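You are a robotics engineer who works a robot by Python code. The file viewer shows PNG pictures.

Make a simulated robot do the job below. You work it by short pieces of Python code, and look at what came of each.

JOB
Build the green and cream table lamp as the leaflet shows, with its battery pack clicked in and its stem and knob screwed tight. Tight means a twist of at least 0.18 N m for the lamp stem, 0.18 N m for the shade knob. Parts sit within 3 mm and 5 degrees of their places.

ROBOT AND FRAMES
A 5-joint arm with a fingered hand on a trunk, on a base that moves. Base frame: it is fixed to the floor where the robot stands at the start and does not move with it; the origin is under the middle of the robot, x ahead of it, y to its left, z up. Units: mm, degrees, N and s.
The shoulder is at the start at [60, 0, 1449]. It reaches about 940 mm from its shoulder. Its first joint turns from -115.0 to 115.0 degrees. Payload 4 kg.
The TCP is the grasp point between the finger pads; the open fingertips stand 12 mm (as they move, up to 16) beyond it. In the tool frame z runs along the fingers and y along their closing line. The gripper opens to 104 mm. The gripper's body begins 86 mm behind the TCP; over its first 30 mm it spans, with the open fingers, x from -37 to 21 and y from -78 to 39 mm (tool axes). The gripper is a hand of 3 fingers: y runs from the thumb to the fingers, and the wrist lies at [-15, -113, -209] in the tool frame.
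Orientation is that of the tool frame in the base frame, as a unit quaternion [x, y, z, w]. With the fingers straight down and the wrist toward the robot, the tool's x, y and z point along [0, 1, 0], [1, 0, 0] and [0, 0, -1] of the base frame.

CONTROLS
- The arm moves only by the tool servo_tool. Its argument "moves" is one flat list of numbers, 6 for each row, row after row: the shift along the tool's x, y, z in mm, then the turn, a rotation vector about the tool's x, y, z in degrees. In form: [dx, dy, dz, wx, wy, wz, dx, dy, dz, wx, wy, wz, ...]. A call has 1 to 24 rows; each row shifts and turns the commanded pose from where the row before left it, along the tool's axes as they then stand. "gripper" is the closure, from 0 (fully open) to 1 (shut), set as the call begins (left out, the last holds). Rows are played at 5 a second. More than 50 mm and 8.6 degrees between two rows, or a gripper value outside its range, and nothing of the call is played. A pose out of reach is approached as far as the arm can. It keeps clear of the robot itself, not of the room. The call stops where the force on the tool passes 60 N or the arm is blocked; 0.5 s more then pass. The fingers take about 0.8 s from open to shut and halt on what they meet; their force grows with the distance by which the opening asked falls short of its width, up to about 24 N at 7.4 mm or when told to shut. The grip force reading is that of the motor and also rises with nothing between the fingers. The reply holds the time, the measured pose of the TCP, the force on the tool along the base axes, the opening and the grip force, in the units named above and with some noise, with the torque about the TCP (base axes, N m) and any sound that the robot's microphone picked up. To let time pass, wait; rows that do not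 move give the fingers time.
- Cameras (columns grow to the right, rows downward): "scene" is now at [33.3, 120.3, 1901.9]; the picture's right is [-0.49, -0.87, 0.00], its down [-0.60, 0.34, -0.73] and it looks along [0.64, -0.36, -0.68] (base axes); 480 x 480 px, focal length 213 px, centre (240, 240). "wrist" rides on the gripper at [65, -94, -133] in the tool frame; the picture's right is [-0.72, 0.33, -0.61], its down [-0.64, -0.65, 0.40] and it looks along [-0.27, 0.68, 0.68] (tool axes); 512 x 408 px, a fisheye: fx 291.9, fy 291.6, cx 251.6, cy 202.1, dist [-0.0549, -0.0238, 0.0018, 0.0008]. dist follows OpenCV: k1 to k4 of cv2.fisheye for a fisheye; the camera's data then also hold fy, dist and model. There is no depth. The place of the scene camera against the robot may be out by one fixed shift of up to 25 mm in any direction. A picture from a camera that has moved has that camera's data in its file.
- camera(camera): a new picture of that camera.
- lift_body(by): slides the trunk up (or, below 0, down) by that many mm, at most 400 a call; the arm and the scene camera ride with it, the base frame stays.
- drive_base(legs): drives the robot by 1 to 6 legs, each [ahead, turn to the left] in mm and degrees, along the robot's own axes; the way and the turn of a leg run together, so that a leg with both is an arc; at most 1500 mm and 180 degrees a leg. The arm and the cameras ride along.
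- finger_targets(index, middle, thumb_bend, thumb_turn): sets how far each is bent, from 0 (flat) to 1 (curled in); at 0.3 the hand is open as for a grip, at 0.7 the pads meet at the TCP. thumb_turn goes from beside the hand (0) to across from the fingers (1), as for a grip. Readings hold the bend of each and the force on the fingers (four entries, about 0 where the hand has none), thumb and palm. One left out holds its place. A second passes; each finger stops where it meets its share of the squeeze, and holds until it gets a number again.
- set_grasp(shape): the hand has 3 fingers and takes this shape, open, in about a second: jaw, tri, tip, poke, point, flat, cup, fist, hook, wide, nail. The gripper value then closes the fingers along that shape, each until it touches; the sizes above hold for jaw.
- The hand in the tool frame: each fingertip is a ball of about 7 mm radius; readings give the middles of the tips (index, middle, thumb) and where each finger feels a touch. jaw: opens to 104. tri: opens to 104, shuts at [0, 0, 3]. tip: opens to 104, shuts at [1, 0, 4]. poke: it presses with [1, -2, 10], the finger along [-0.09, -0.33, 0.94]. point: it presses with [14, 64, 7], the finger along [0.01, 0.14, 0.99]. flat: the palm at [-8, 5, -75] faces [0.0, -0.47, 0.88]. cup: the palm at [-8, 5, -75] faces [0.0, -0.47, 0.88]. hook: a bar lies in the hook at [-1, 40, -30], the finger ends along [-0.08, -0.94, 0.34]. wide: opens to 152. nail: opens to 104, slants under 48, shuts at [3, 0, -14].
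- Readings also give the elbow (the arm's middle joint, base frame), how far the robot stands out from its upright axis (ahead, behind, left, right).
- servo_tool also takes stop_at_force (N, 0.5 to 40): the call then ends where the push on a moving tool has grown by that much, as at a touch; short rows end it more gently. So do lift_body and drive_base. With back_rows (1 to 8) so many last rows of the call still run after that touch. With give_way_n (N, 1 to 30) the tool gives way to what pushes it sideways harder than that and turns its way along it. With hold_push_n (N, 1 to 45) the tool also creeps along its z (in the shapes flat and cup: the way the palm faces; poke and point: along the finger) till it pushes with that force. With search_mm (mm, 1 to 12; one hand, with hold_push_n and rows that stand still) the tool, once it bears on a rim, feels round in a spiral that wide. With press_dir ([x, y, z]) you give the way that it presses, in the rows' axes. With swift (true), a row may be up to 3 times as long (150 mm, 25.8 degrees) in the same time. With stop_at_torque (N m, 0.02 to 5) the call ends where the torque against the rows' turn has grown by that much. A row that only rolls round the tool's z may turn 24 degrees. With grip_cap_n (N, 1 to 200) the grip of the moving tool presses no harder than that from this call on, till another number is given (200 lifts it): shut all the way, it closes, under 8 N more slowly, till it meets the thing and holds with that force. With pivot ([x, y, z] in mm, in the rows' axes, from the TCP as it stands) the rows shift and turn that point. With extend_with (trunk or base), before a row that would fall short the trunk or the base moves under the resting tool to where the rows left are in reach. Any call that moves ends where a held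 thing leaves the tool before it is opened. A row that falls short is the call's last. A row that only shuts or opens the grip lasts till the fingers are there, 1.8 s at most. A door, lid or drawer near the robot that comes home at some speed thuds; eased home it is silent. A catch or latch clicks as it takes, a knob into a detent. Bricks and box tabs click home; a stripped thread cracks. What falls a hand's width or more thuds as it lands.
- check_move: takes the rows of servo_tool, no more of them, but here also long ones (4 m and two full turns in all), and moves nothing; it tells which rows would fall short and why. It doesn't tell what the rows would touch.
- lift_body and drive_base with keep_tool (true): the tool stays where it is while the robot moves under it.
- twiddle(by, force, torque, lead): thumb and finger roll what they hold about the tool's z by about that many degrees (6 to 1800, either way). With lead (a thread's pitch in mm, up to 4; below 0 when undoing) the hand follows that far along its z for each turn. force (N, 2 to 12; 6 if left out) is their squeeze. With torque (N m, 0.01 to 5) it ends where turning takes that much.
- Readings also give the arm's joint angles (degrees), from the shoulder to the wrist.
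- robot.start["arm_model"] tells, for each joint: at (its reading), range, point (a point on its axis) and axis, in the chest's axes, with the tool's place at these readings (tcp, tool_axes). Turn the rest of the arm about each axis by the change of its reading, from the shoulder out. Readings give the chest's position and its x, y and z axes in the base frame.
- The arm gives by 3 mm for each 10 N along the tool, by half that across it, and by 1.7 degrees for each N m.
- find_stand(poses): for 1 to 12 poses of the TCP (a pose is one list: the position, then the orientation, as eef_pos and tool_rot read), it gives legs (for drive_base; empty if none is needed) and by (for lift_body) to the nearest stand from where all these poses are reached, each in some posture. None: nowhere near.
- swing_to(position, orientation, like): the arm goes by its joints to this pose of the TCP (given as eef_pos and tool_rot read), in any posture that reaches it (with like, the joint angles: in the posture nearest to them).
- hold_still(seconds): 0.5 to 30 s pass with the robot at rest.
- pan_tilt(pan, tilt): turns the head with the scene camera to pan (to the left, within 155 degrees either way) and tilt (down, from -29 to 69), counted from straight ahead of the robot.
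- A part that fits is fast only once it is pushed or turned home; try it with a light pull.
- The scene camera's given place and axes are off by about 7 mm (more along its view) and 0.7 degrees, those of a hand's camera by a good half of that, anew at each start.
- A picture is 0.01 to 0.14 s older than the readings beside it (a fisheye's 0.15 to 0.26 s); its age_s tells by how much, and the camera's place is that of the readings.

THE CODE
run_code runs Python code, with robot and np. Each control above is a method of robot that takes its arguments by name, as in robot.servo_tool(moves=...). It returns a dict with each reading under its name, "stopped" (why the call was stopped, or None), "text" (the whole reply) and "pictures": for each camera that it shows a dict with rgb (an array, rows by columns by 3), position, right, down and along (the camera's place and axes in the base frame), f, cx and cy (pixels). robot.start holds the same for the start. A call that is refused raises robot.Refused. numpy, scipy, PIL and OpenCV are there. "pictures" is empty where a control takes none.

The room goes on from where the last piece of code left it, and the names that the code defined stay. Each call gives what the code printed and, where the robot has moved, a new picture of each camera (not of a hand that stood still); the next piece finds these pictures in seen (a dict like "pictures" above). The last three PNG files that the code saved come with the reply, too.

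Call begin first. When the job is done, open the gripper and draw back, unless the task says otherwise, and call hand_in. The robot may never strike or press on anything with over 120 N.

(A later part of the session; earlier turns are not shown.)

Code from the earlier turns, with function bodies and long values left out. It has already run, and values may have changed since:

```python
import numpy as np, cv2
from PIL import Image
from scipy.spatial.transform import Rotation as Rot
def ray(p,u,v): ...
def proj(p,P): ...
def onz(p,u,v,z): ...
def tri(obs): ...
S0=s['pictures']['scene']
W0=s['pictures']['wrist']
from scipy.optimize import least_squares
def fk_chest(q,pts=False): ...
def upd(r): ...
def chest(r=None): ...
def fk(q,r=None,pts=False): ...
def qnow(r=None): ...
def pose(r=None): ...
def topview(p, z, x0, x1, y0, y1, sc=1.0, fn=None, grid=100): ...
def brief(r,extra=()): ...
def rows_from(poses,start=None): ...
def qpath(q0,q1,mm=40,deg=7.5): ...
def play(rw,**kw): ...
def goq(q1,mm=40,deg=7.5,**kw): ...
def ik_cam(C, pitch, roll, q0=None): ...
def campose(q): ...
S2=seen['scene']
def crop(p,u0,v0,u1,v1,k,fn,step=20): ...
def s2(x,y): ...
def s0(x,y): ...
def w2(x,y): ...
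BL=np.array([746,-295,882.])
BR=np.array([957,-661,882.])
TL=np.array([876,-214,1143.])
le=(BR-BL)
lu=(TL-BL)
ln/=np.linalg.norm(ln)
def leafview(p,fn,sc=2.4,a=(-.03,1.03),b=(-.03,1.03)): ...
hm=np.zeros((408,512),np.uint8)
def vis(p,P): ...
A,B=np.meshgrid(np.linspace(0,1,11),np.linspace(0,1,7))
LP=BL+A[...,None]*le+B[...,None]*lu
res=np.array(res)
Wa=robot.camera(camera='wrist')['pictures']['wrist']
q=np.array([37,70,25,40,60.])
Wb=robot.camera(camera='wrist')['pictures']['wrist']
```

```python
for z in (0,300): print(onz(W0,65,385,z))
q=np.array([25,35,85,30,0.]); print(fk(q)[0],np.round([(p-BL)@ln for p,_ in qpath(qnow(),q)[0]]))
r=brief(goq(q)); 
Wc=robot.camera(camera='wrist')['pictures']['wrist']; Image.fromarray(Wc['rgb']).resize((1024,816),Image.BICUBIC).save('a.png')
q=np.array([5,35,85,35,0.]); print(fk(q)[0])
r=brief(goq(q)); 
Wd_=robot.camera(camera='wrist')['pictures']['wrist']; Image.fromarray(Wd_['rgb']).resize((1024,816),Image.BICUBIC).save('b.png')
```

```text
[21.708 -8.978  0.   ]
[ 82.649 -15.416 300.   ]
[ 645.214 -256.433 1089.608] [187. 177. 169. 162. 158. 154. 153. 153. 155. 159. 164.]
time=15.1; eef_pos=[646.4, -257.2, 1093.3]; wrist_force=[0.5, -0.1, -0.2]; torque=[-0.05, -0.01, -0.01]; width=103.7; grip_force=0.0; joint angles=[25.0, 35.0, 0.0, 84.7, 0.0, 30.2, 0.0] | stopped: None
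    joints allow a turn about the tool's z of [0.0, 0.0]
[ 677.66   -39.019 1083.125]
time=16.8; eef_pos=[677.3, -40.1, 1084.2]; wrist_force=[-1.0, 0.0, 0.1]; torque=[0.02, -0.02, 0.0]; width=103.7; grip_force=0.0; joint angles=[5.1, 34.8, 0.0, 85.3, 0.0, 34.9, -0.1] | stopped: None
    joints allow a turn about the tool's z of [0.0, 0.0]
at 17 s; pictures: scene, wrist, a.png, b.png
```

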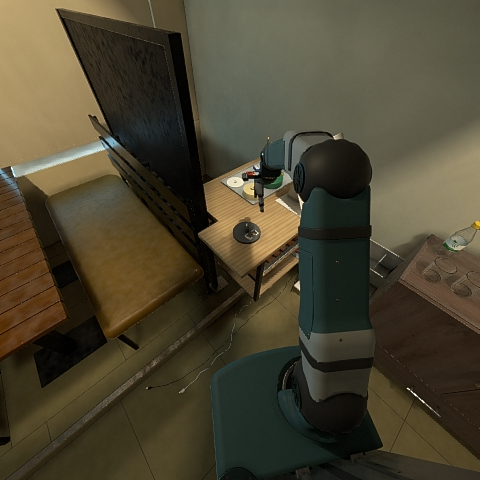

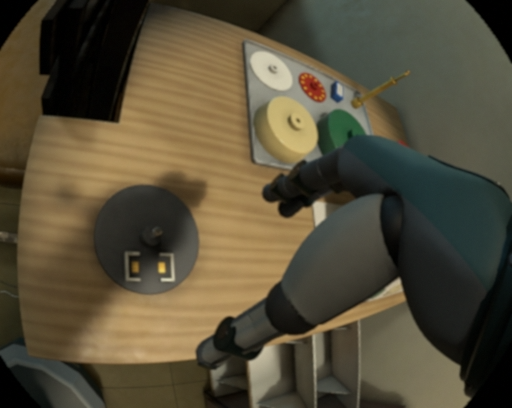

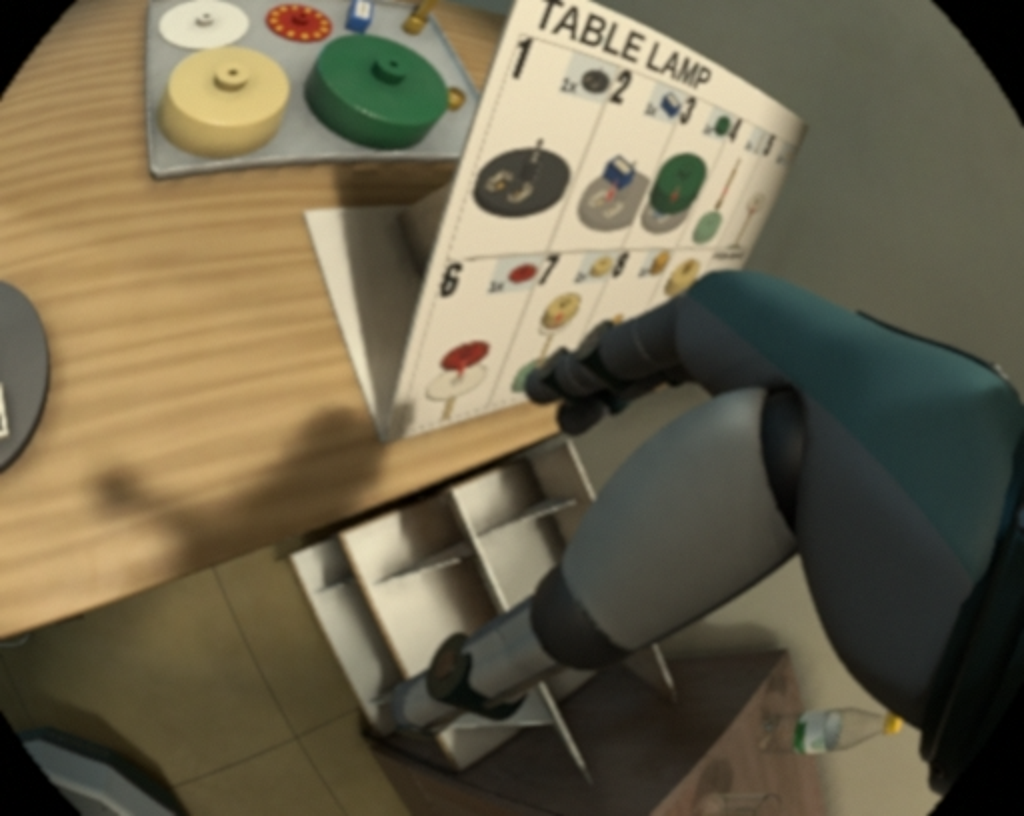

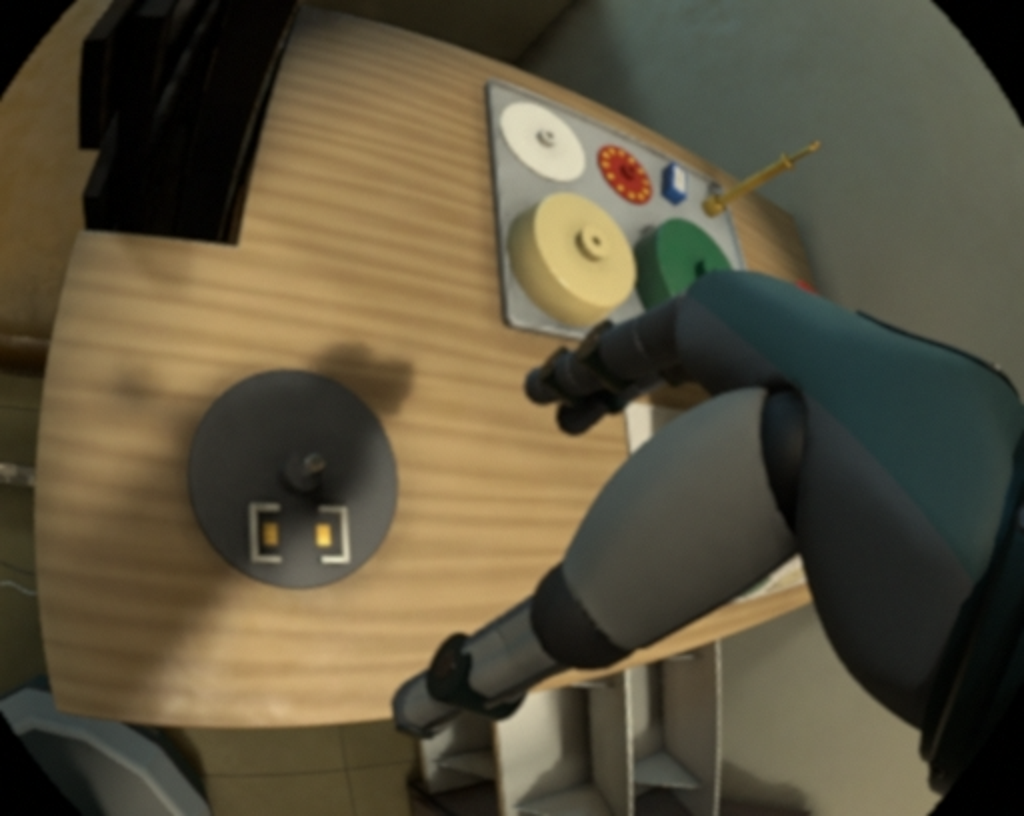

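```python
def wpic(fn=None,k=2):
    p=robot.camera(camera='wrist'); w=p['pictures']['wrist']; w['pose']=pose()
    if fn: Image.fromarray(w['rgb']).resize((512*k,408*k),Image.BICUBIC).save(fn)
    return w
q=np.array([13,70,25,35,0.]); print(fk(q)[0],fk(q,pts=True)[2])
r=brief(goq(q)); We=wpic('a.png')
q=np.array([13,70,25,35,50.]); print(fk(q)[0])
r=brief(goq(q)); Wf=wpic('b.png')
```

```text
[ 887.735 -175.789 1108.674] [array([  60.19 ,   -0.29 , 1099.894]), array([  60.2  ,   -0.3  , 1199.894]), array([ 383.355,  -74.923, 1280.81 ]), array([ 730.738, -155.138, 1287.081]), array([ 782.962, -167.172, 1242.078])]
time=19.1; eef_pos=[889.0, -172.9, 1108.0]; wrist_force=[1.4, 0.4, 0.4]; torque=[0.0, -0.02, -0.01]; width=103.7; grip_force=0.1; joint angles=[12.9, 70.9, 0.0, 23.4, 0.0, 35.7, 0.2] | stopped: None
    joints allow a turn about the tool's z of [0.0, 0.0]
[ 907.784 -157.924 1127.456]
time=20.8; eef_pos=[908.1, -158.1, 1127.6]; wrist_force=[0.0, 0.2, 0.0]; torque=[-0.01, -0.01, -0.01]; width=103.7; grip_force=0.1; joint angles=[13.0, 70.4, 0.0, 24.4, 0.0, 35.3, 49.9] | stopped: None
    joints allow a turn about the tool's z of [0.0, 0.0]
at 21 s; pictures: scene, wrist, a.png, b.png
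```

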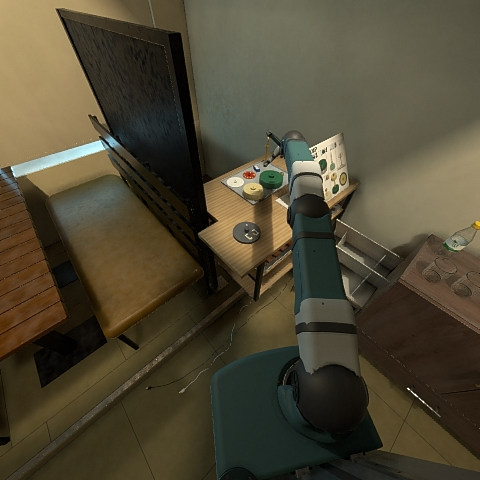

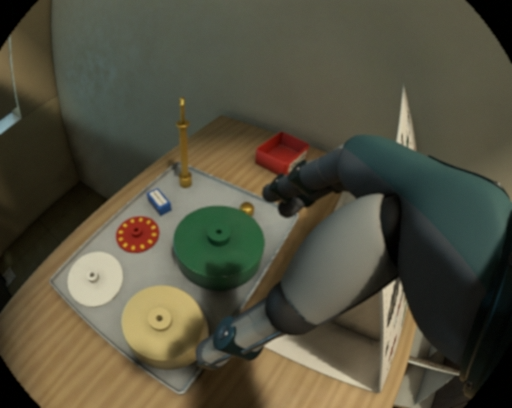

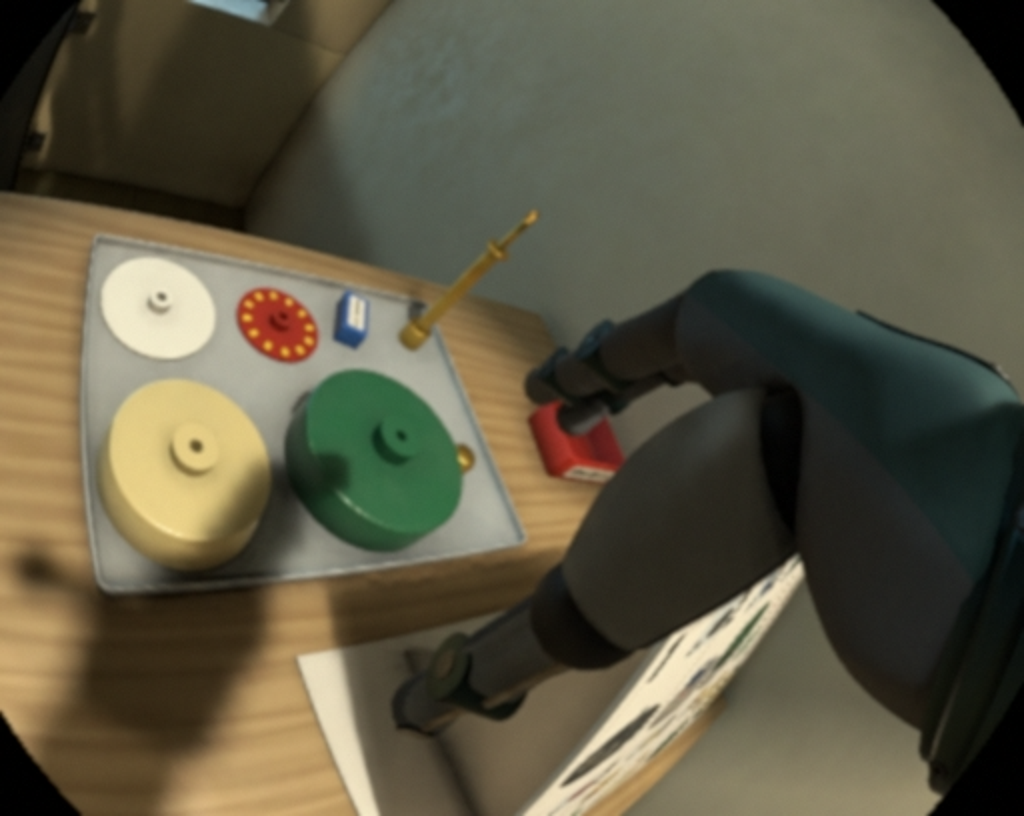

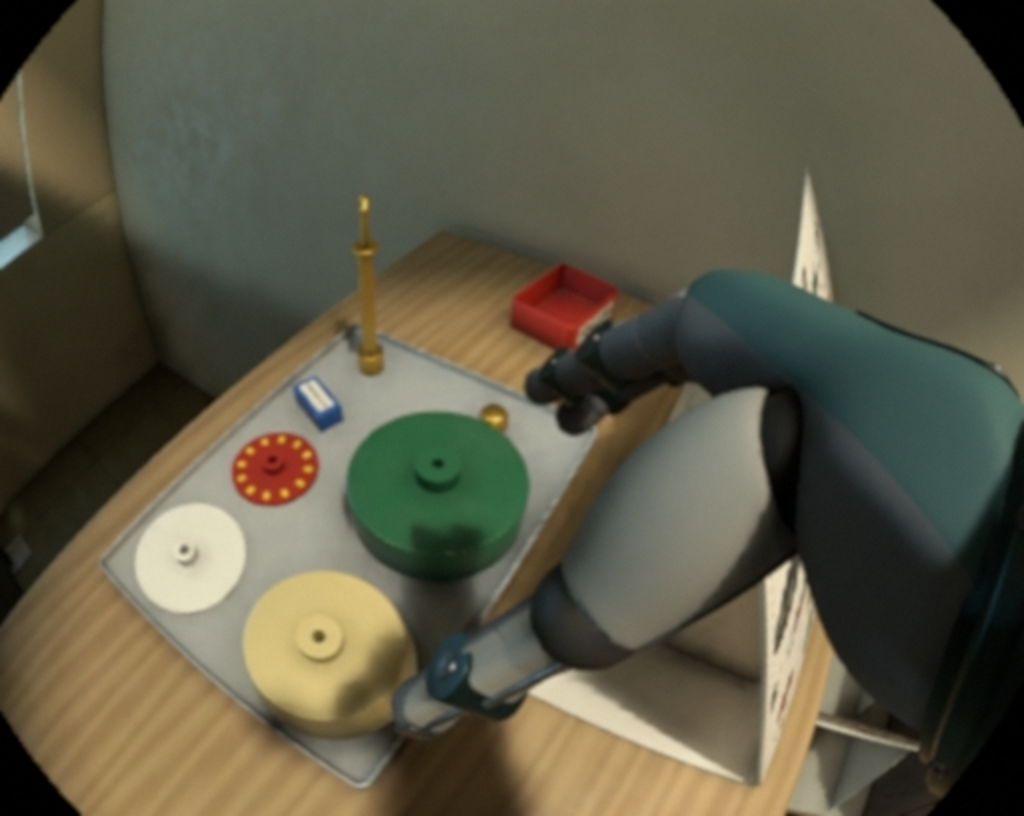

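```python
q=qnow(); q[0]=6
r=brief(goq(q)); Wg=wpic('a.png')
r=brief(goq([0,45,60,40,40])); Wh=wpic('b.png')
S3=robot.camera(camera='scene')['pictures']['scene']
a=np.concatenate([S2['rgb'][120:230,260:370],S3['rgb'][120:230,260:370]],1)
Image.fromarray(a).resize((1100,550),Image.BICUBIC).save('c.png')
```

```text
time=22.1; eef_pos=[921.5, -51.7, 1125.6]; wrist_force=[1.0, 0.0, 1.0]; torque=[-0.03, 0.02, 0.03]; width=103.7; grip_force=0.1; joint angles=[5.8, 70.5, 0.0, 24.2, 0.0, 35.4, 50.2] | stopped: None
    joints allow a turn about the tool's z of [0.0, 0.0]
time=23.7; eef_pos=[798.7, 33.5, 1154.9]; wrist_force=[0.0, -0.1, 0.2]; torque=[0.01, 0.05, -0.03]; width=103.7; grip_force=0.1; joint angles=[0.0, 44.7, 0.0, 60.6, 0.0, 39.4, 40.0] | stopped: None
    joints allow a turn about the tool's z of [0.0, 0.0]
at 24 s; pictures: scene, wrist, a.png, b.png, c.png
```

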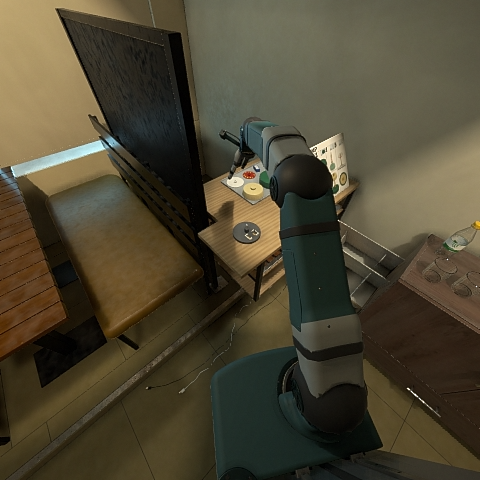

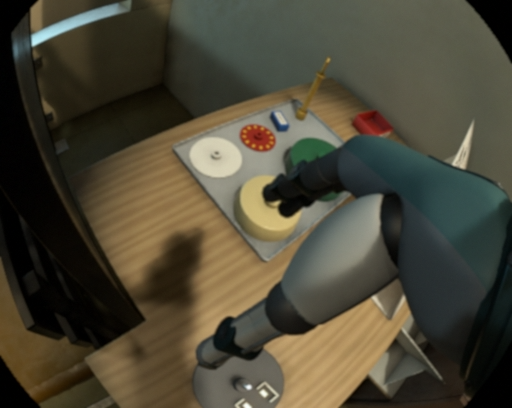

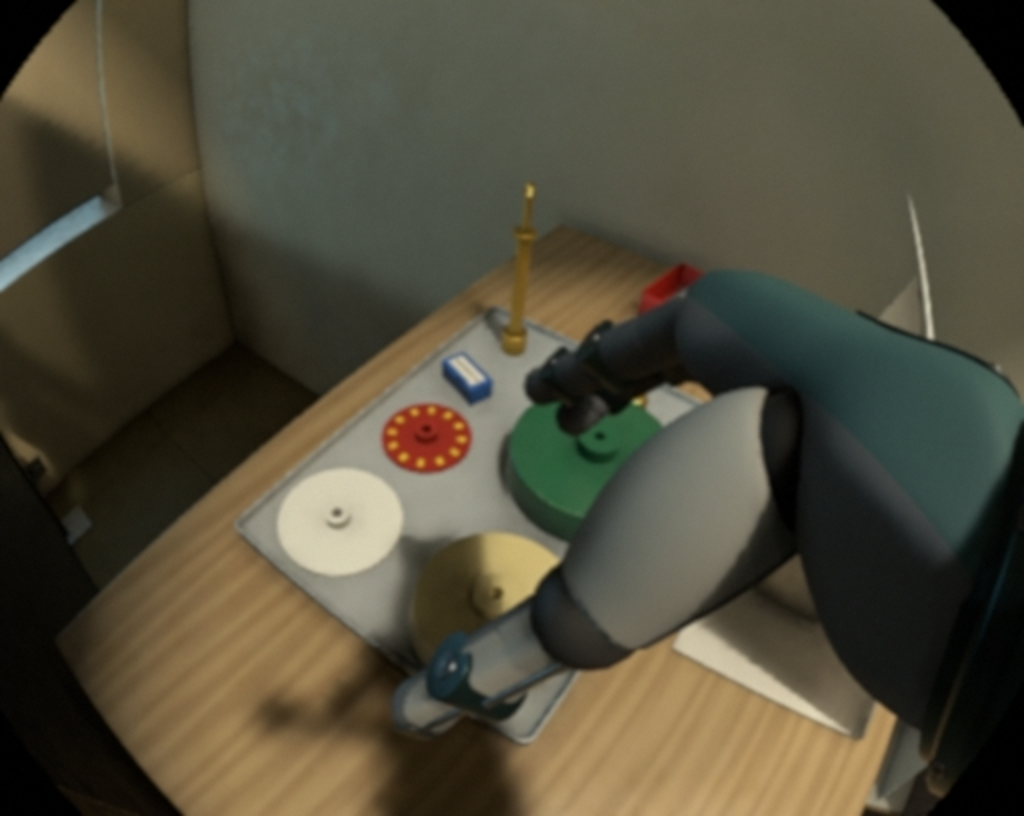

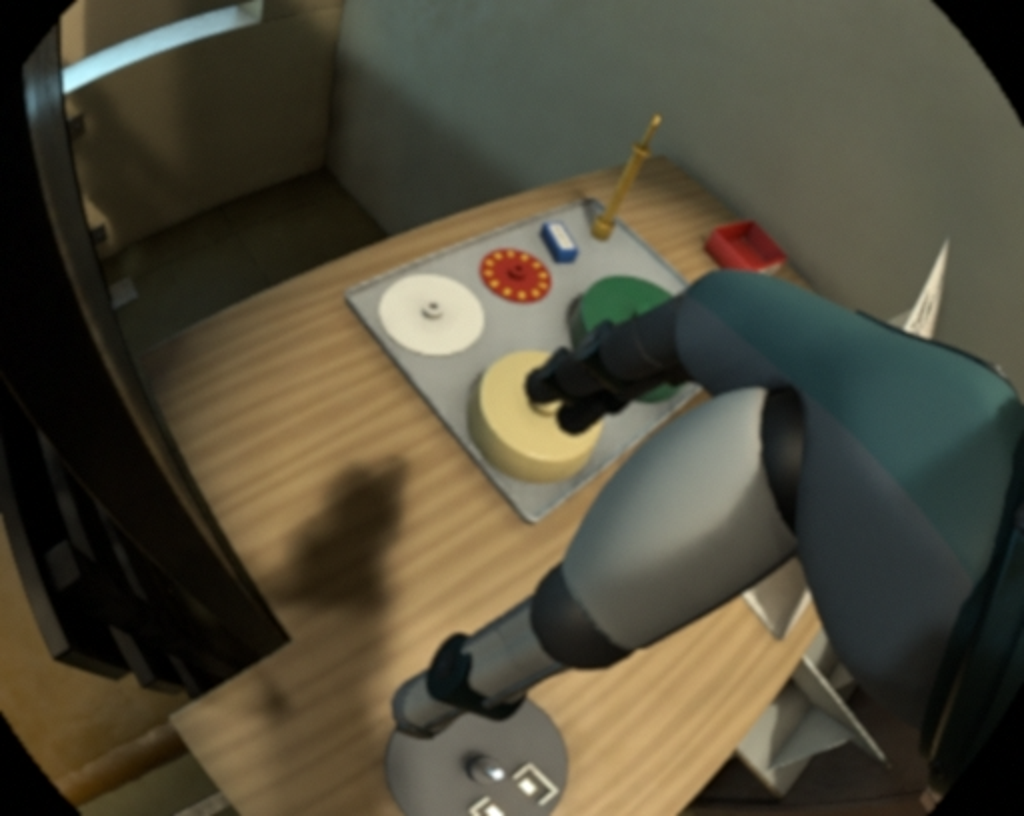

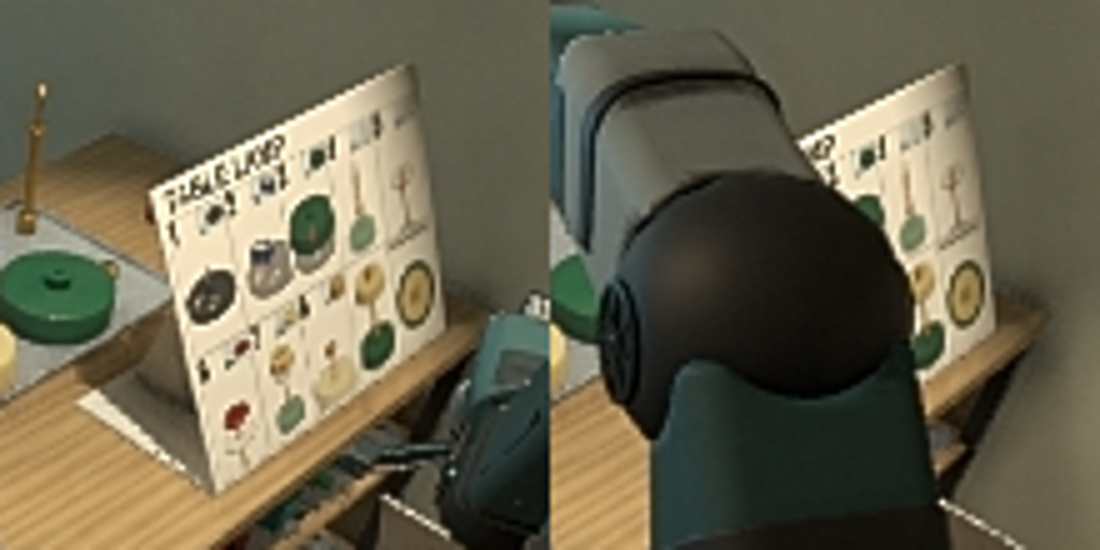

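```python
V=dict(c=Wc,d=Wd_,e=We,f=Wf,g=Wg,h=Wh)
OB=dict(
white=dict(c=(205,19),d=(547,137),e=(162,297),f=(184,549),g=(337,513),h=(434,307)),
shade=dict(c=(232,72),d=(596,240),e=(196,446),f=(319,636),g=(497,593)),
green=dict(c=(394,64),e=(401,435),f=(438,463),g=(600,436)),
red=dict(e=(284,317),f=(272,460),g=(426,428),h=(517,269)),
stemtop=dict(d=(818,144),e=(534,213),f=(363,199),g=(530,187),h=(658,117)),
collar=dict(e=(496,251),f=(366,248),g=(525,233),h=(641,152),d=(787,160)),
stemnut=dict(c=(413,24),d=(713,207),e=(414,336),f=(371,361),g=(514,341),h=(603,229)),
knob=dict(c=(455,98),e=(463,459),f=(493,418)),
batt=dict(d=(678,181),e=(357,312),f=(318,394),g=(468,369),h=(563,236)),
trayFL=dict(c=(153,176),d=(505,324),e=(101,590),f=(362,786),g=(526,743),h=(532,522)),
trayBL=dict(d=(488,82),e=(95,236),f=(101,564),g=(236,525),h=(346,295)),
foot=dict(c=(305,212),e=(298,657),g=(675,648)),
lBL=dict(c=(385,440),f=(760,785),g=(860,738),h=(780,638)),
lTR=dict(c=(808,123),f=(807,170),g=(909,192),h=(948,238)),
far=dict(f=(446,231),g=(567,225),h=(662,156),e=(540,315)),
stud=dict(d=(315,464),h=(497,774)),
notch=dict(d=(238,245),h=(290,638)),
dleft=dict(d=(80,230),h=(170,718)))
def corr(p,x):
    # x: rotvec (deg, camera axes), shift (mm, camera axes)
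    M=np.stack([p['right'],p['down'],p['along']],1); M2=M@Rot.from_rotvec(np.radians(x[:3])).as_matrix()
    d=dict(p); d.update(position=np.array(p['position'])+M@x[3:6],right=M2[:,0],down=M2[:,1],along=M2[:,2]); return d
def resid(x):
    VV={k:corr(v,x) for k,v in V.items()}; out=[]
    for n,o in OB.items():
        obs=[(VV[k],u/2-.25,v/2-.25) for k,(u,v) in o.items()]
        X,_=tri(obs); out+=[proj(p,X)-[u,v] for p,u,v in obs]
    return np.r_[np.ravel(out),x[:3]/0.4*.5,x[3:]/4*.5]
print(np.std(resid(np.zeros(6))))
o=least_squares(resid,np.zeros(6),loss='soft_l1'); XC=o.x; print(XC,np.std(resid(XC)))
PTS={}
for n,ob in OB.items():
    X,e=tri([(corr(V[k],XC),u/2-.25,v/2-.25) for k,(u,v) in ob.items()]); PTS[n]=X
    print(n,X.round(1),np.abs(e).max(), tri([(V[k],u/2-.25,v/2-.25) for k,(u,v) in ob.items()])[0].round(1))
```

```text
1.5806417689827061
[ -0.641  -1.561   0.429  14.086  -5.275 -20.745] 1.2172445078772605
white [1082.8   -7.2  927. ] 3.4 [1102.9  -14.   900.8]
shade [960.3 -85.  966.3] 1.7 [979.3 -91.6 939.1]
green [1047.5 -208.7  968.3] 1.0 [1065.3 -217.7  947.3]
red [1146.3 -101.1  920.1] 1.6 [1161.1 -110.   903. ]
stemtop [1228.9 -227.2 1089.4] 2.8 [1233.  -227.9 1080.7]
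collar [1231.8 -227.5 1039.8] 2.5 [1235.5 -229.1 1032.3]
stemnut [1219.5 -219.7  923.6] 1.6 [1231.6 -227.6  911.2]
knob [1100.4 -288.3  927.2] 0.8 [1116.2 -298.4  910.5]
batt [1195.6 -160.1  927.5] 1.5 [1205.6 -166.9  916.5]
trayFL [869.9 -65.5 926. ] 2.6 [886.4 -72.8 896.2]
trayBL [1096.9   74.1  928.2] 3.4 [1118.4   68.4  900.8]
foot [ 886.3 -190.2  920. ] 0.7 [ 903.3 -201.2  892.2]
lBL [ 731.3 -281.9  920.5] 3.2 [ 741.  -291.4  899.1]
lTR [1050.  -545.4 1162.1] 4.6 [1061.1 -551.6 1154.7]
far [1485.6 -426.8  886.4] 1.9 [1464.3 -419.8  898.9]
stud [688.4   3.5 992. ] 0.5 [697.6  -1.4 960.3]
notch [792.1 121.1 926. ] 0.8 [804.7 117.7 894.1]
dleft [726.6 215.2 938.8] 0.9 [738.1 215.5 900.5]
at 24 s; pictures: none, as the robot has not moved
```

```python
def Rdown(az):
    a=np.radians(az); y=np.array([np.cos(a),np.sin(a),0]); z=np.array([0,0,-1.]); return np.stack([np.cross(y,z),y,z],1)
def P7(p,R): return [float(x) for x in np.r_[p,Rot.from_matrix(R).as_quat()]]
for nm,p in dict(stem=(1233,-228,1040),batt=(1206,-167,910),white=(1103,-14,905),plate=(698,0,1000)).items():
    for az in (-20,0,15,30):
        try:
            o=robot.find_stand(poses=[P7(p,Rdown(az))]); print(nm,az,o['text'].replace('\n',' | '))
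        except Exception as ex: print(nm,az,ex)
r=brief(goq([5,15,125,40,0]),['stands out']); robot.hold_still(seconds=0.5); Wi=wpic('a.png')
```

```text
stem -20 legs: None | by: None
stem 0 legs: [[0.0, -26.6], [503.1, 0.0], [0.0, 11.6]] | by: 0.0
stem 15 legs: None | by: None
stem 30 legs: None | by: None
batt -20 legs: None | by: None
batt 0 legs: [[0.0, -18.4], [474.3, 0.0], [0.0, -11.6]] | by: 0.0
batt 15 legs: None | by: None
batt 30 legs: None | by: None
white -20 legs: None | by: None
white 0 legs: [[375.0, 0.0], [0.0, -15.0]] | by: 0.0
white 15 legs: [[0.0, -18.4], [474.3, 0.0], [0.0, -11.6]] | by: 0.0
white 30 legs: None | by: None
plate -20 legs: [[0.0, 45.0], [212.1, 0.0], [0.0, -45.0]] | by: 0.0
plate 0 legs: [[0.0, -15.0]] | by: 0.0
plate 15 legs: [[0.0, -45.0], [212.1, 0.0], [0.0, 45.0]] | by: 0.0
plate 30 legs: [[0.0, -63.4], [335.4, 0.0], [0.0, 63.4]] | by: 0.0
time=26.6; eef_pos=[400.9, -18.8, 1037.9]; wrist_force=[0.6, -0.5, -0.5]; torque=[-0.02, -0.02, -0.01]; width=103.7; grip_force=0.0; joint angles=[5.8, 14.3, 0.0, 125.5, 0.0, 40.3, -0.7]; stands out=[488.0, 286.0, 326.0, 326.0] | stopped: None
    joints allow a turn about the tool's z of [0.0, 0.0]
at 27 s; pictures: scene, wrist, a.png
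```

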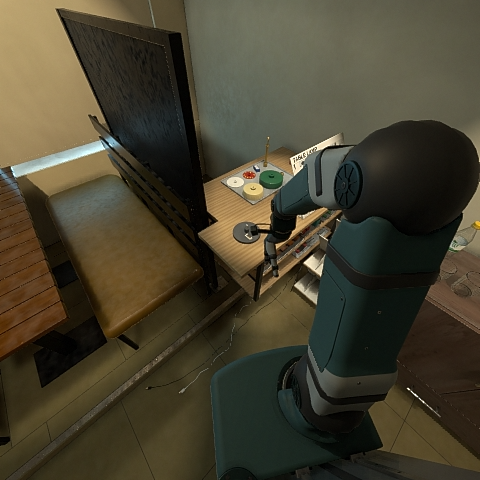

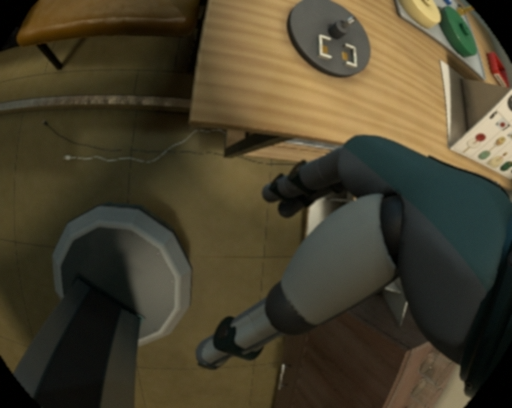

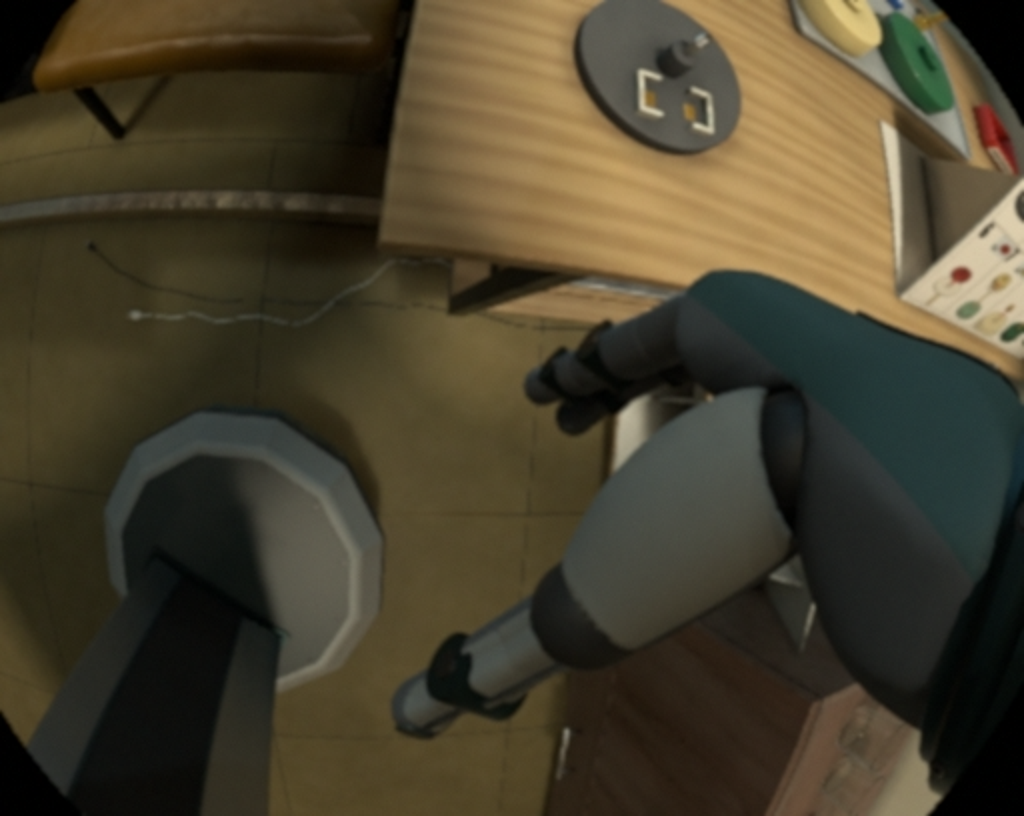

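```python
topview(Wi,0,-400,1100,-900,600,0.65,'a.png')
topview(Wi,250,-400,1100,-900,600,0.65,'b.png')
def h(p,x,y): return (p,x/2-.25,y/2-.25)
print('leg foot',tri([h(Wi,452,312),(W0,68,213),(S2,256,301),(S0,220,349)]))
print('leg top',tri([h(Wi,570,278),(W0,97,103),s2(395,790)]))
print('desk corner',tri([h(Wi,380,243),(W0,15,112),s2(285,860)]))
crop(W0,0,0,340,330,3,'c.png')
```

```text
leg foot (array([572.83 , -43.002, 382.011]), [array([-2.6, -2.6]), array([-1.2,  0.1]), array([ 0.2, -0.5]), array([ 1.8, -0.5])])
leg top (array([549.888, -42.925, 841.927]), [array([-3.2, -2.3]), array([-3.5,  1.6]), array([ 2. , -1.2])])
desk corner (array([484.874,  67.02 , 866.615]), [array([-2.5, -1.9]), array([-0. ,  1.7]), array([ 0.7, -0.6])])
at 27 s; pictures: a.png, b.png, c.png
```

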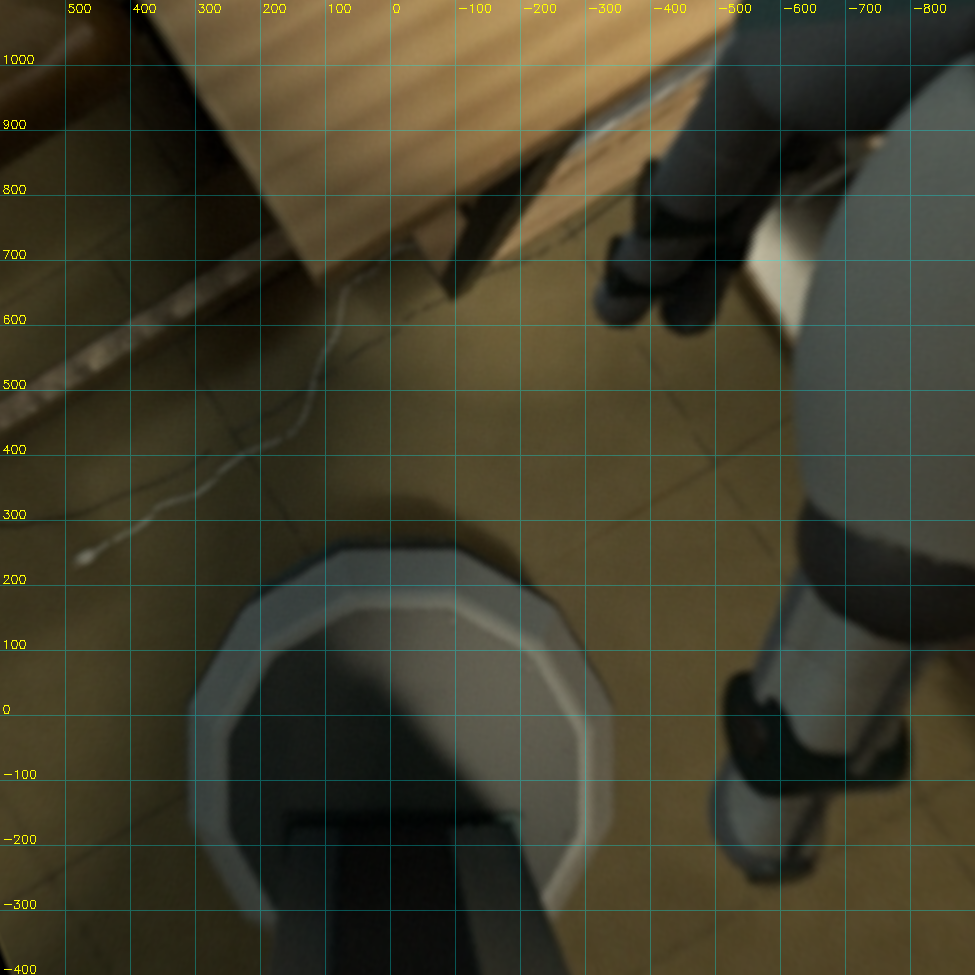

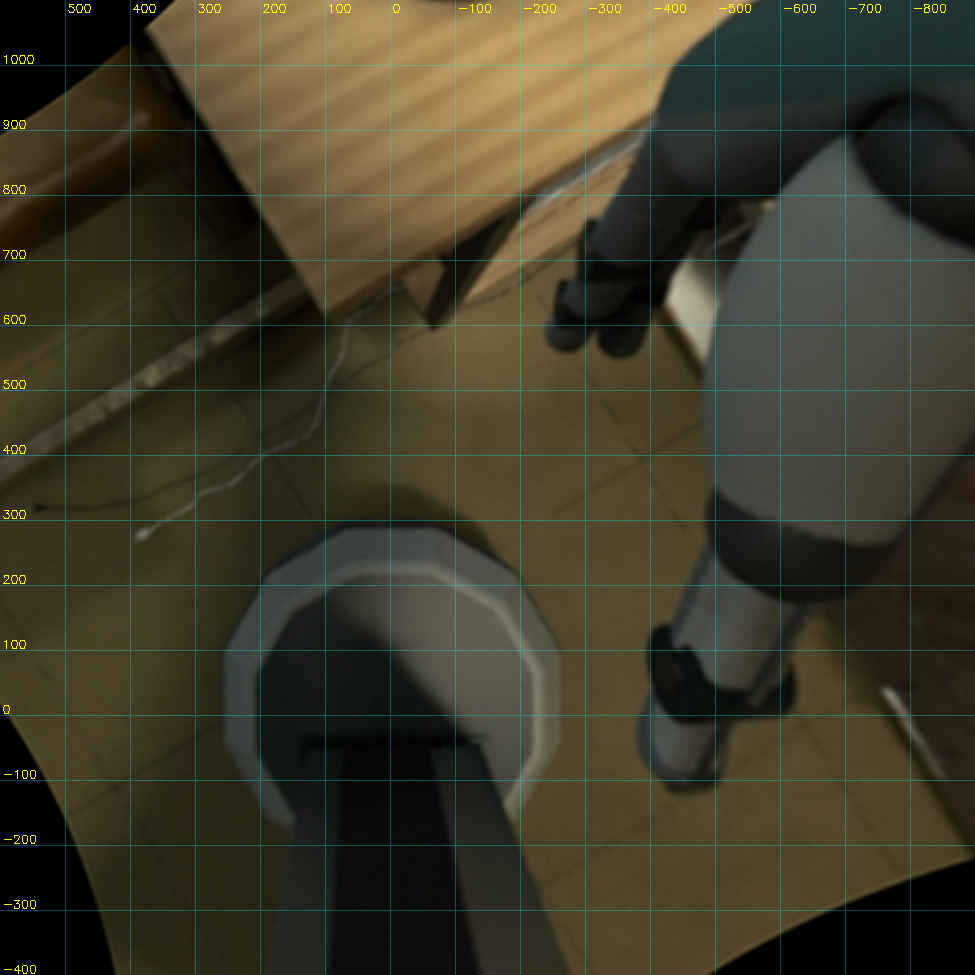

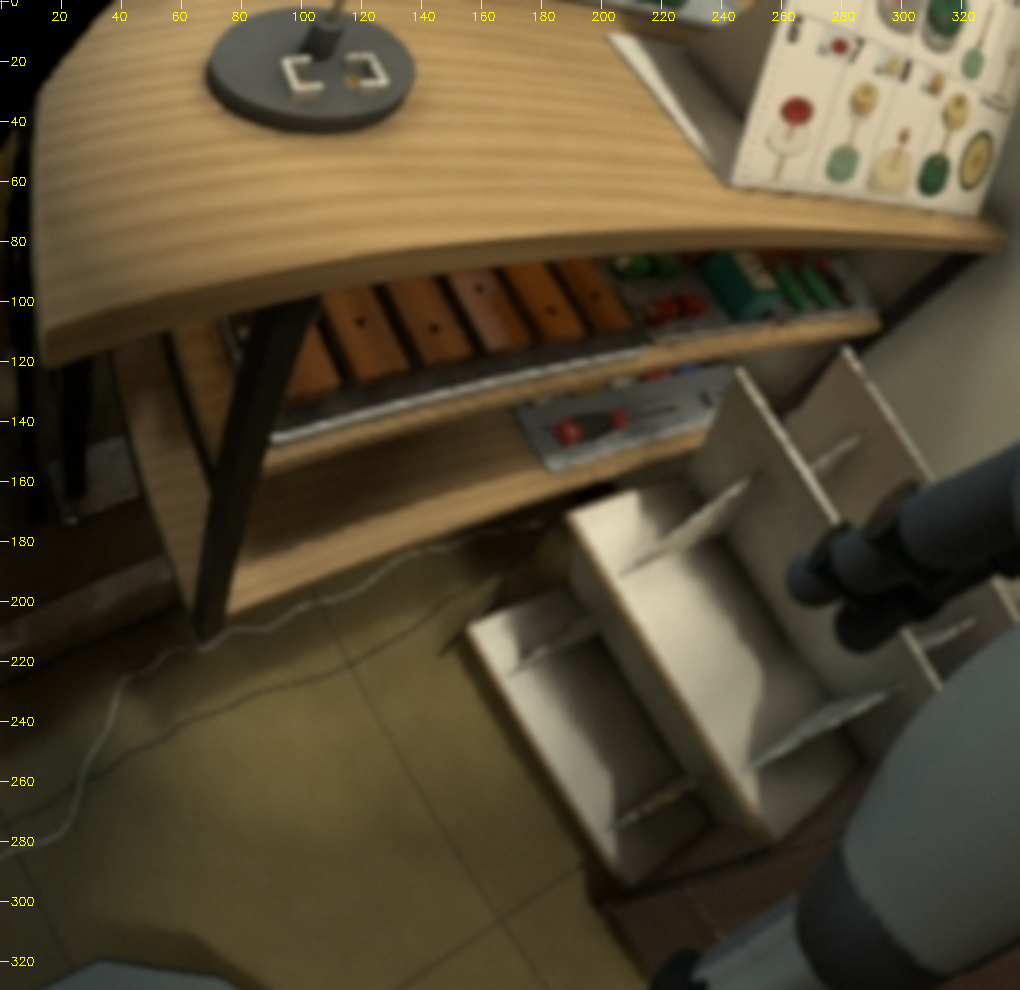

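```python
r=brief(robot.lift_body(by=250),['chest position'])
r=brief(goq([-60,30,110,40,0]),['stands out'])
r=brief(goq([-70,75,70,110,0]),['stands out']); robot.hold_still(seconds=0.5); Wj=wpic('a.png')
r=brief(goq([-50,75,70,110,0]),['stands out']); robot.hold_still(seconds=0.5); Wk=wpic('b.png')
```

```text
time=30.7; eef_pos=[402.2, -19.7, 1287.9]; wrist_force=[1.3, 0.3, 0.6]; torque=[0.0, -0.03, 0.02]; width=103.7; grip_force=0.1; joint angles=[5.7, 14.3, 0.0, 125.1, 0.0, 40.8, -0.6]; chest position=[0.3, -1.2, 1449.0] | stopped: None
time=33.8; eef_pos=[258.2, 372.3, 1242.5]; wrist_force=[-0.7, -0.3, 0.2]; torque=[0.04, -0.03, 0.03]; width=103.7; grip_force=0.1; joint angles=[-60.0, 29.5, 0.0, 110.4, 0.0, 40.2, -0.1]; stands out=[345.0, 286.0, 454.0, 326.0] | stopped: None
    joints allow a turn about the tool's z of [0.0, 0.0]
time=36.5; eef_pos=[161.8, 322.1, 1203.4]; wrist_force=[0.4, 0.1, 0.7]; torque=[0.01, 0.0, 0.01]; width=103.7; grip_force=0.0; joint angles=[-69.9, 75.3, 0.0, 69.3, 0.0, 110.1, -0.1]; stands out=[309.0, 286.0, 596.0, 326.0] | stopped: None
    joints allow a turn about the tool's z of [0.0, 0.0]
time=38.2; eef_pos=[261.9, 266.2, 1204.4]; wrist_force=[-0.4, 0.0, -1.0]; torque=[0.0, 0.02, 0.02]; width=103.7; grip_force=0.2; joint angles=[-50.0, 74.8, 0.0, 70.4, 0.0, 110.0, 0.2]; stands out=[485.0, 286.0, 499.0, 326.0] | stopped: None
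    joints allow a turn about the tool's z of [0.0, 0.0]
at 39 s; pictures: scene, wrist, a.png, b.png
```

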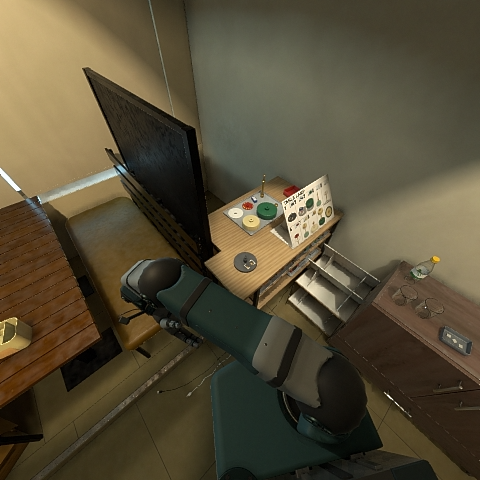

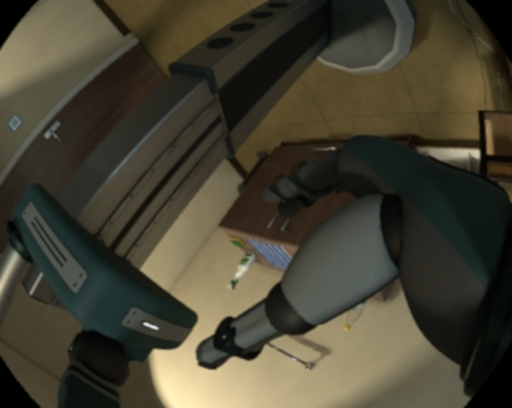

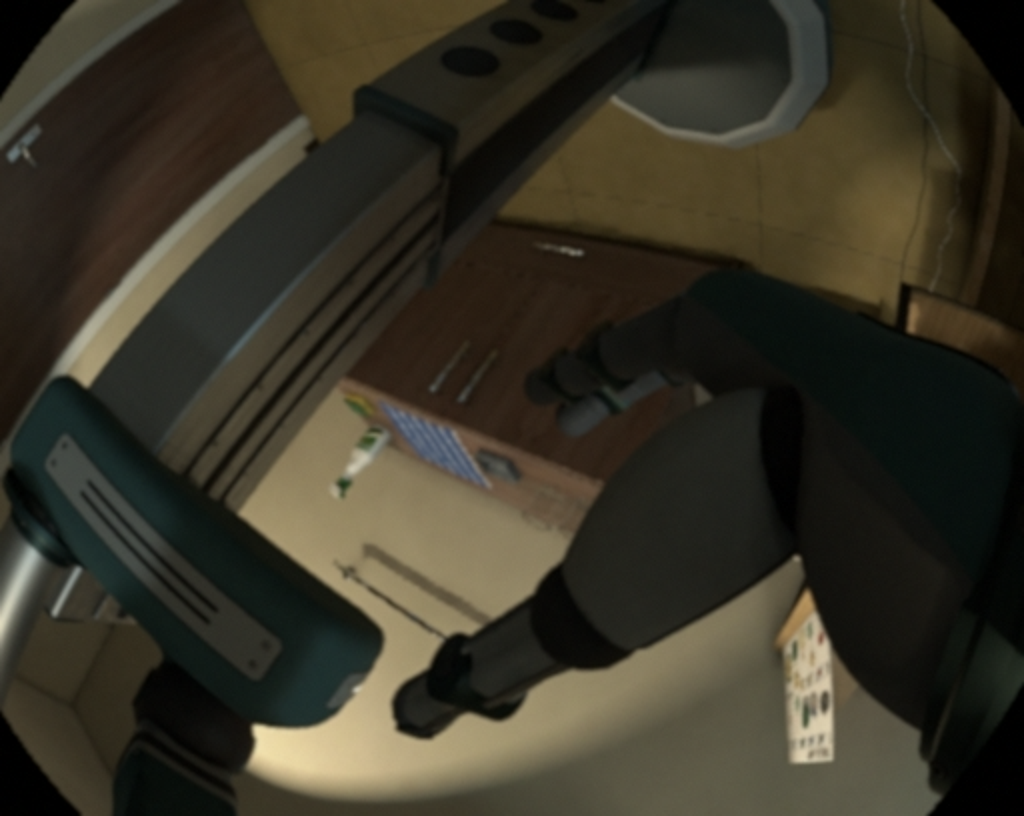

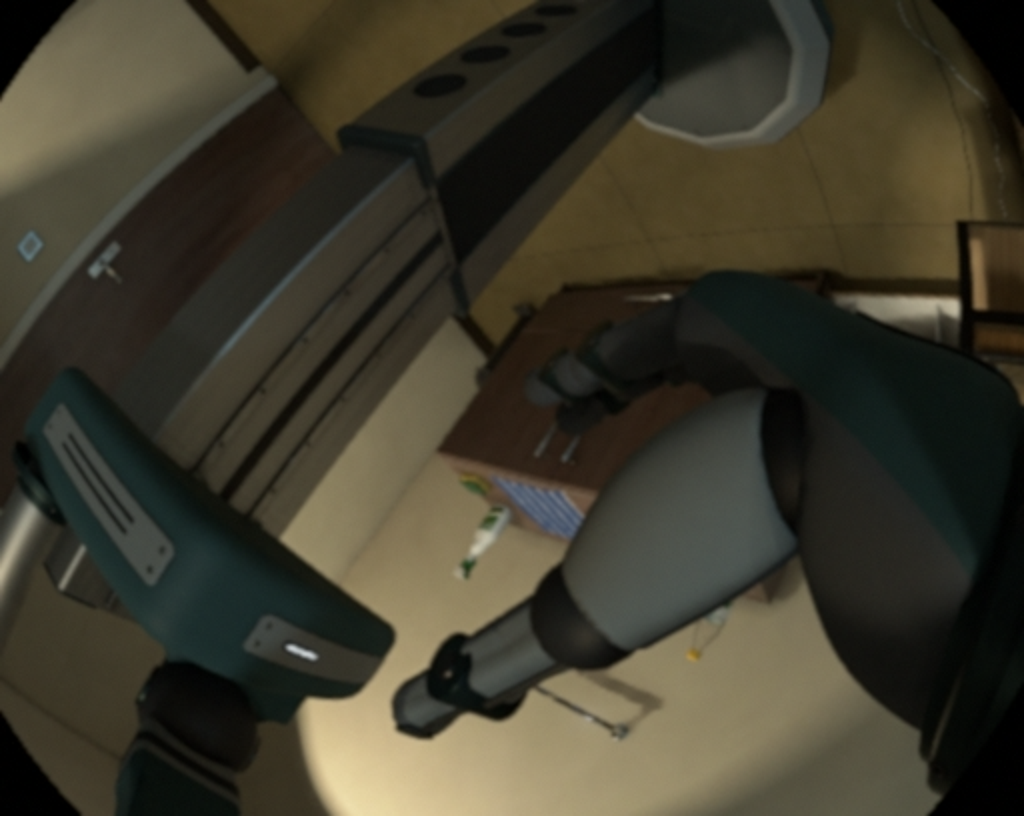

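```python
print('light',tri([h(Wj,355,690),h(Wk,302,652)]))
print('plate screw front low',tri([h(Wj,270,645),h(Wk,163,550)]))
print('carriage rear low corner',tri([h(Wj,65,378),h(Wk,72,369)]))
print('mast collar',tri([h(Wj,455,133),h(Wk,422,140)]))
print('shelf corner',tri([h(Wj,901,285),h(Wk,959,222)]))
print('shelf corner',tri([h(Wj,901,285),h(Wk,959,222),h(Wi,452,312),(W0,68,213)]))
print('mast foot',tri([h(Wk,660,85),h(Wi,287,635),h(Wj,645,65)]))
S4=seen['scene']
print('organizer',tri([(W0,157,209),s2(575,915)]), tri([(W0,190,172),s2(624,790)]),tri([(W0,246,123),s2(712,635)]))
print('cabinet',onz(Wc,365/2,732/2,0),onz(W0,197,300,0),onz(Wj,750/2,262/2,0),onz(Wk,828/2,272/2,0))
crop(S4,170,100,420,400,3.5,'a.png')
```

```text
light (array([ 162.054,  105.598, 1304.405]), [array([ 0.3, -0.7]), array([-0.4,  0.7])])
plate screw front low (array([ 114.449,  207.189, 1295.815]), [array([-0.1, -0. ]), array([ 0.1, -0. ])])
carriage rear low corner (array([ -99.625,  191.658, 1269.053]), [array([ 0.1, -0.4]), array([-0.1,  0.3])])
mast collar (array([-38.715, 133.011, 899.185]), [array([ 0.3, -0.4]), array([-0.2,  0.4])])
shelf corner (array([569.039, -38.731, 420.801]), [array([ 0.5, -0.3]), array([-0.4,  0.6])])
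shelf corner (array([569.779, -47.444, 406.862]), [array([-0.5, -1.5]), array([-1.3,  0.2]), array([-0.3, -1.6]), array([ 0.7, -2.1])])
mast foot (array([ -57.39 , -151.895,  171.256]), [array([-0.3,  0.2]), array([-0.4, -4.5]), array([-3.9,  0.5])])
organizer (array([ 441.963, -170.64 ,  774.904]), [array([-4.1, -1.5]), array([1.6, 0. ])]) (array([ 701.804, -371.129,  519.971]), [array([-1.6, -1. ]), array([0.9, 0.2])]) (array([ 748.559, -431.34 ,  725.792]), [array([-0.4, -0.1]), array([ 0.2, -0. ])])
cabinet [ 397.803 -663.958    0.   ] [ 404.617 -647.107    0.   ] [ 433.914 -616.913    0.   ] [ 421.444 -638.538    0.   ]
at 39 s; pictures: a.png
```

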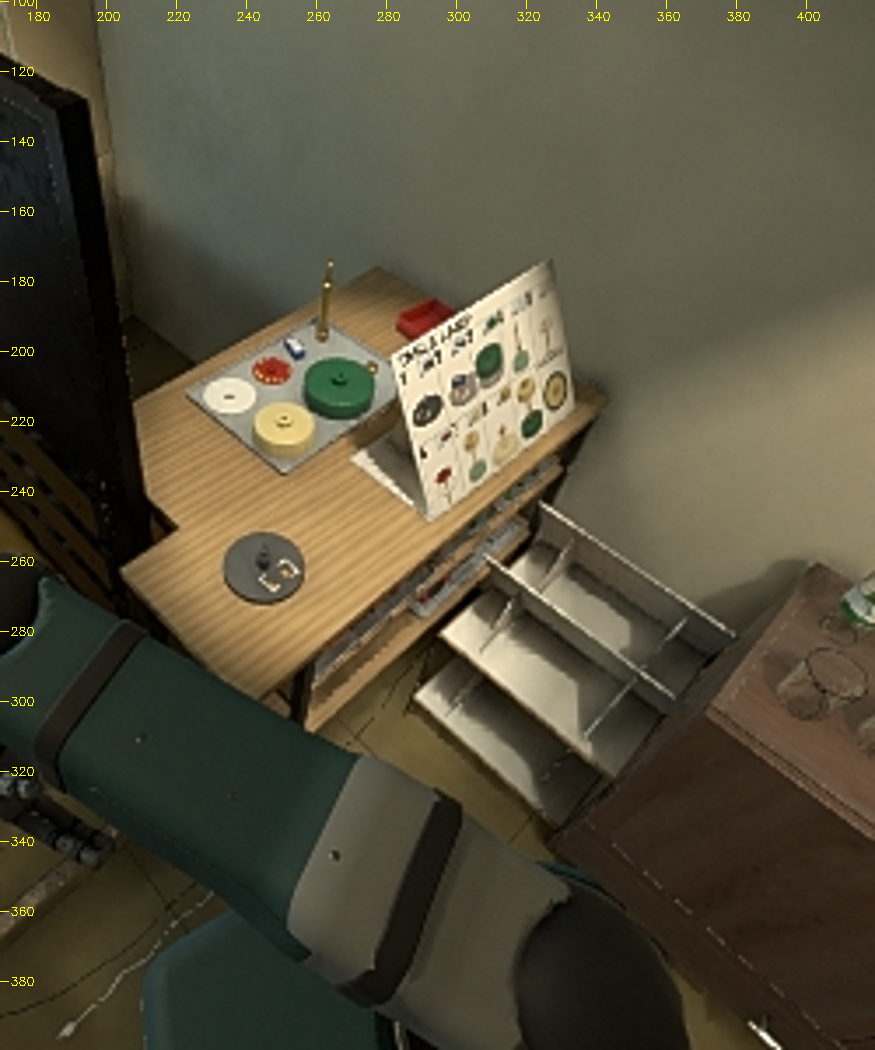

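```python
print('partition top',tri([(S4,194.5,128),(S2,181,35),(S0,110,176)]),tri([(S4,186,126),(S2,168,33)]))
print('partition top far',tri([(S4,83,68),(S2,56,10)]))
topview(Wf,915,1050,1300,-350,-50,3.2,'a.png',grid=50)
topview(Wd_,910,600,800,-100,100,4,'b.png',grid=50)
topview(Wh,895,600,1300,-300,400,1.3,'c.png')
```

```text
partition top (array([ 874.052,  174.971, 1551.813]), [array([ 0.5, -0.2]), array([-0.6,  0.2]), array([-0.1,  0.1])]) (array([ 887.286,  207.637, 1555.323]), [array([-0.2, -0.1]), array([0.3, 0.1])])
partition top far (array([1876.558,  834.102, 1555.474]), [array([-0.4, -0.1]), array([0.5, 0.2])])
at 39 s; pictures: a.png, b.png, c.png
```

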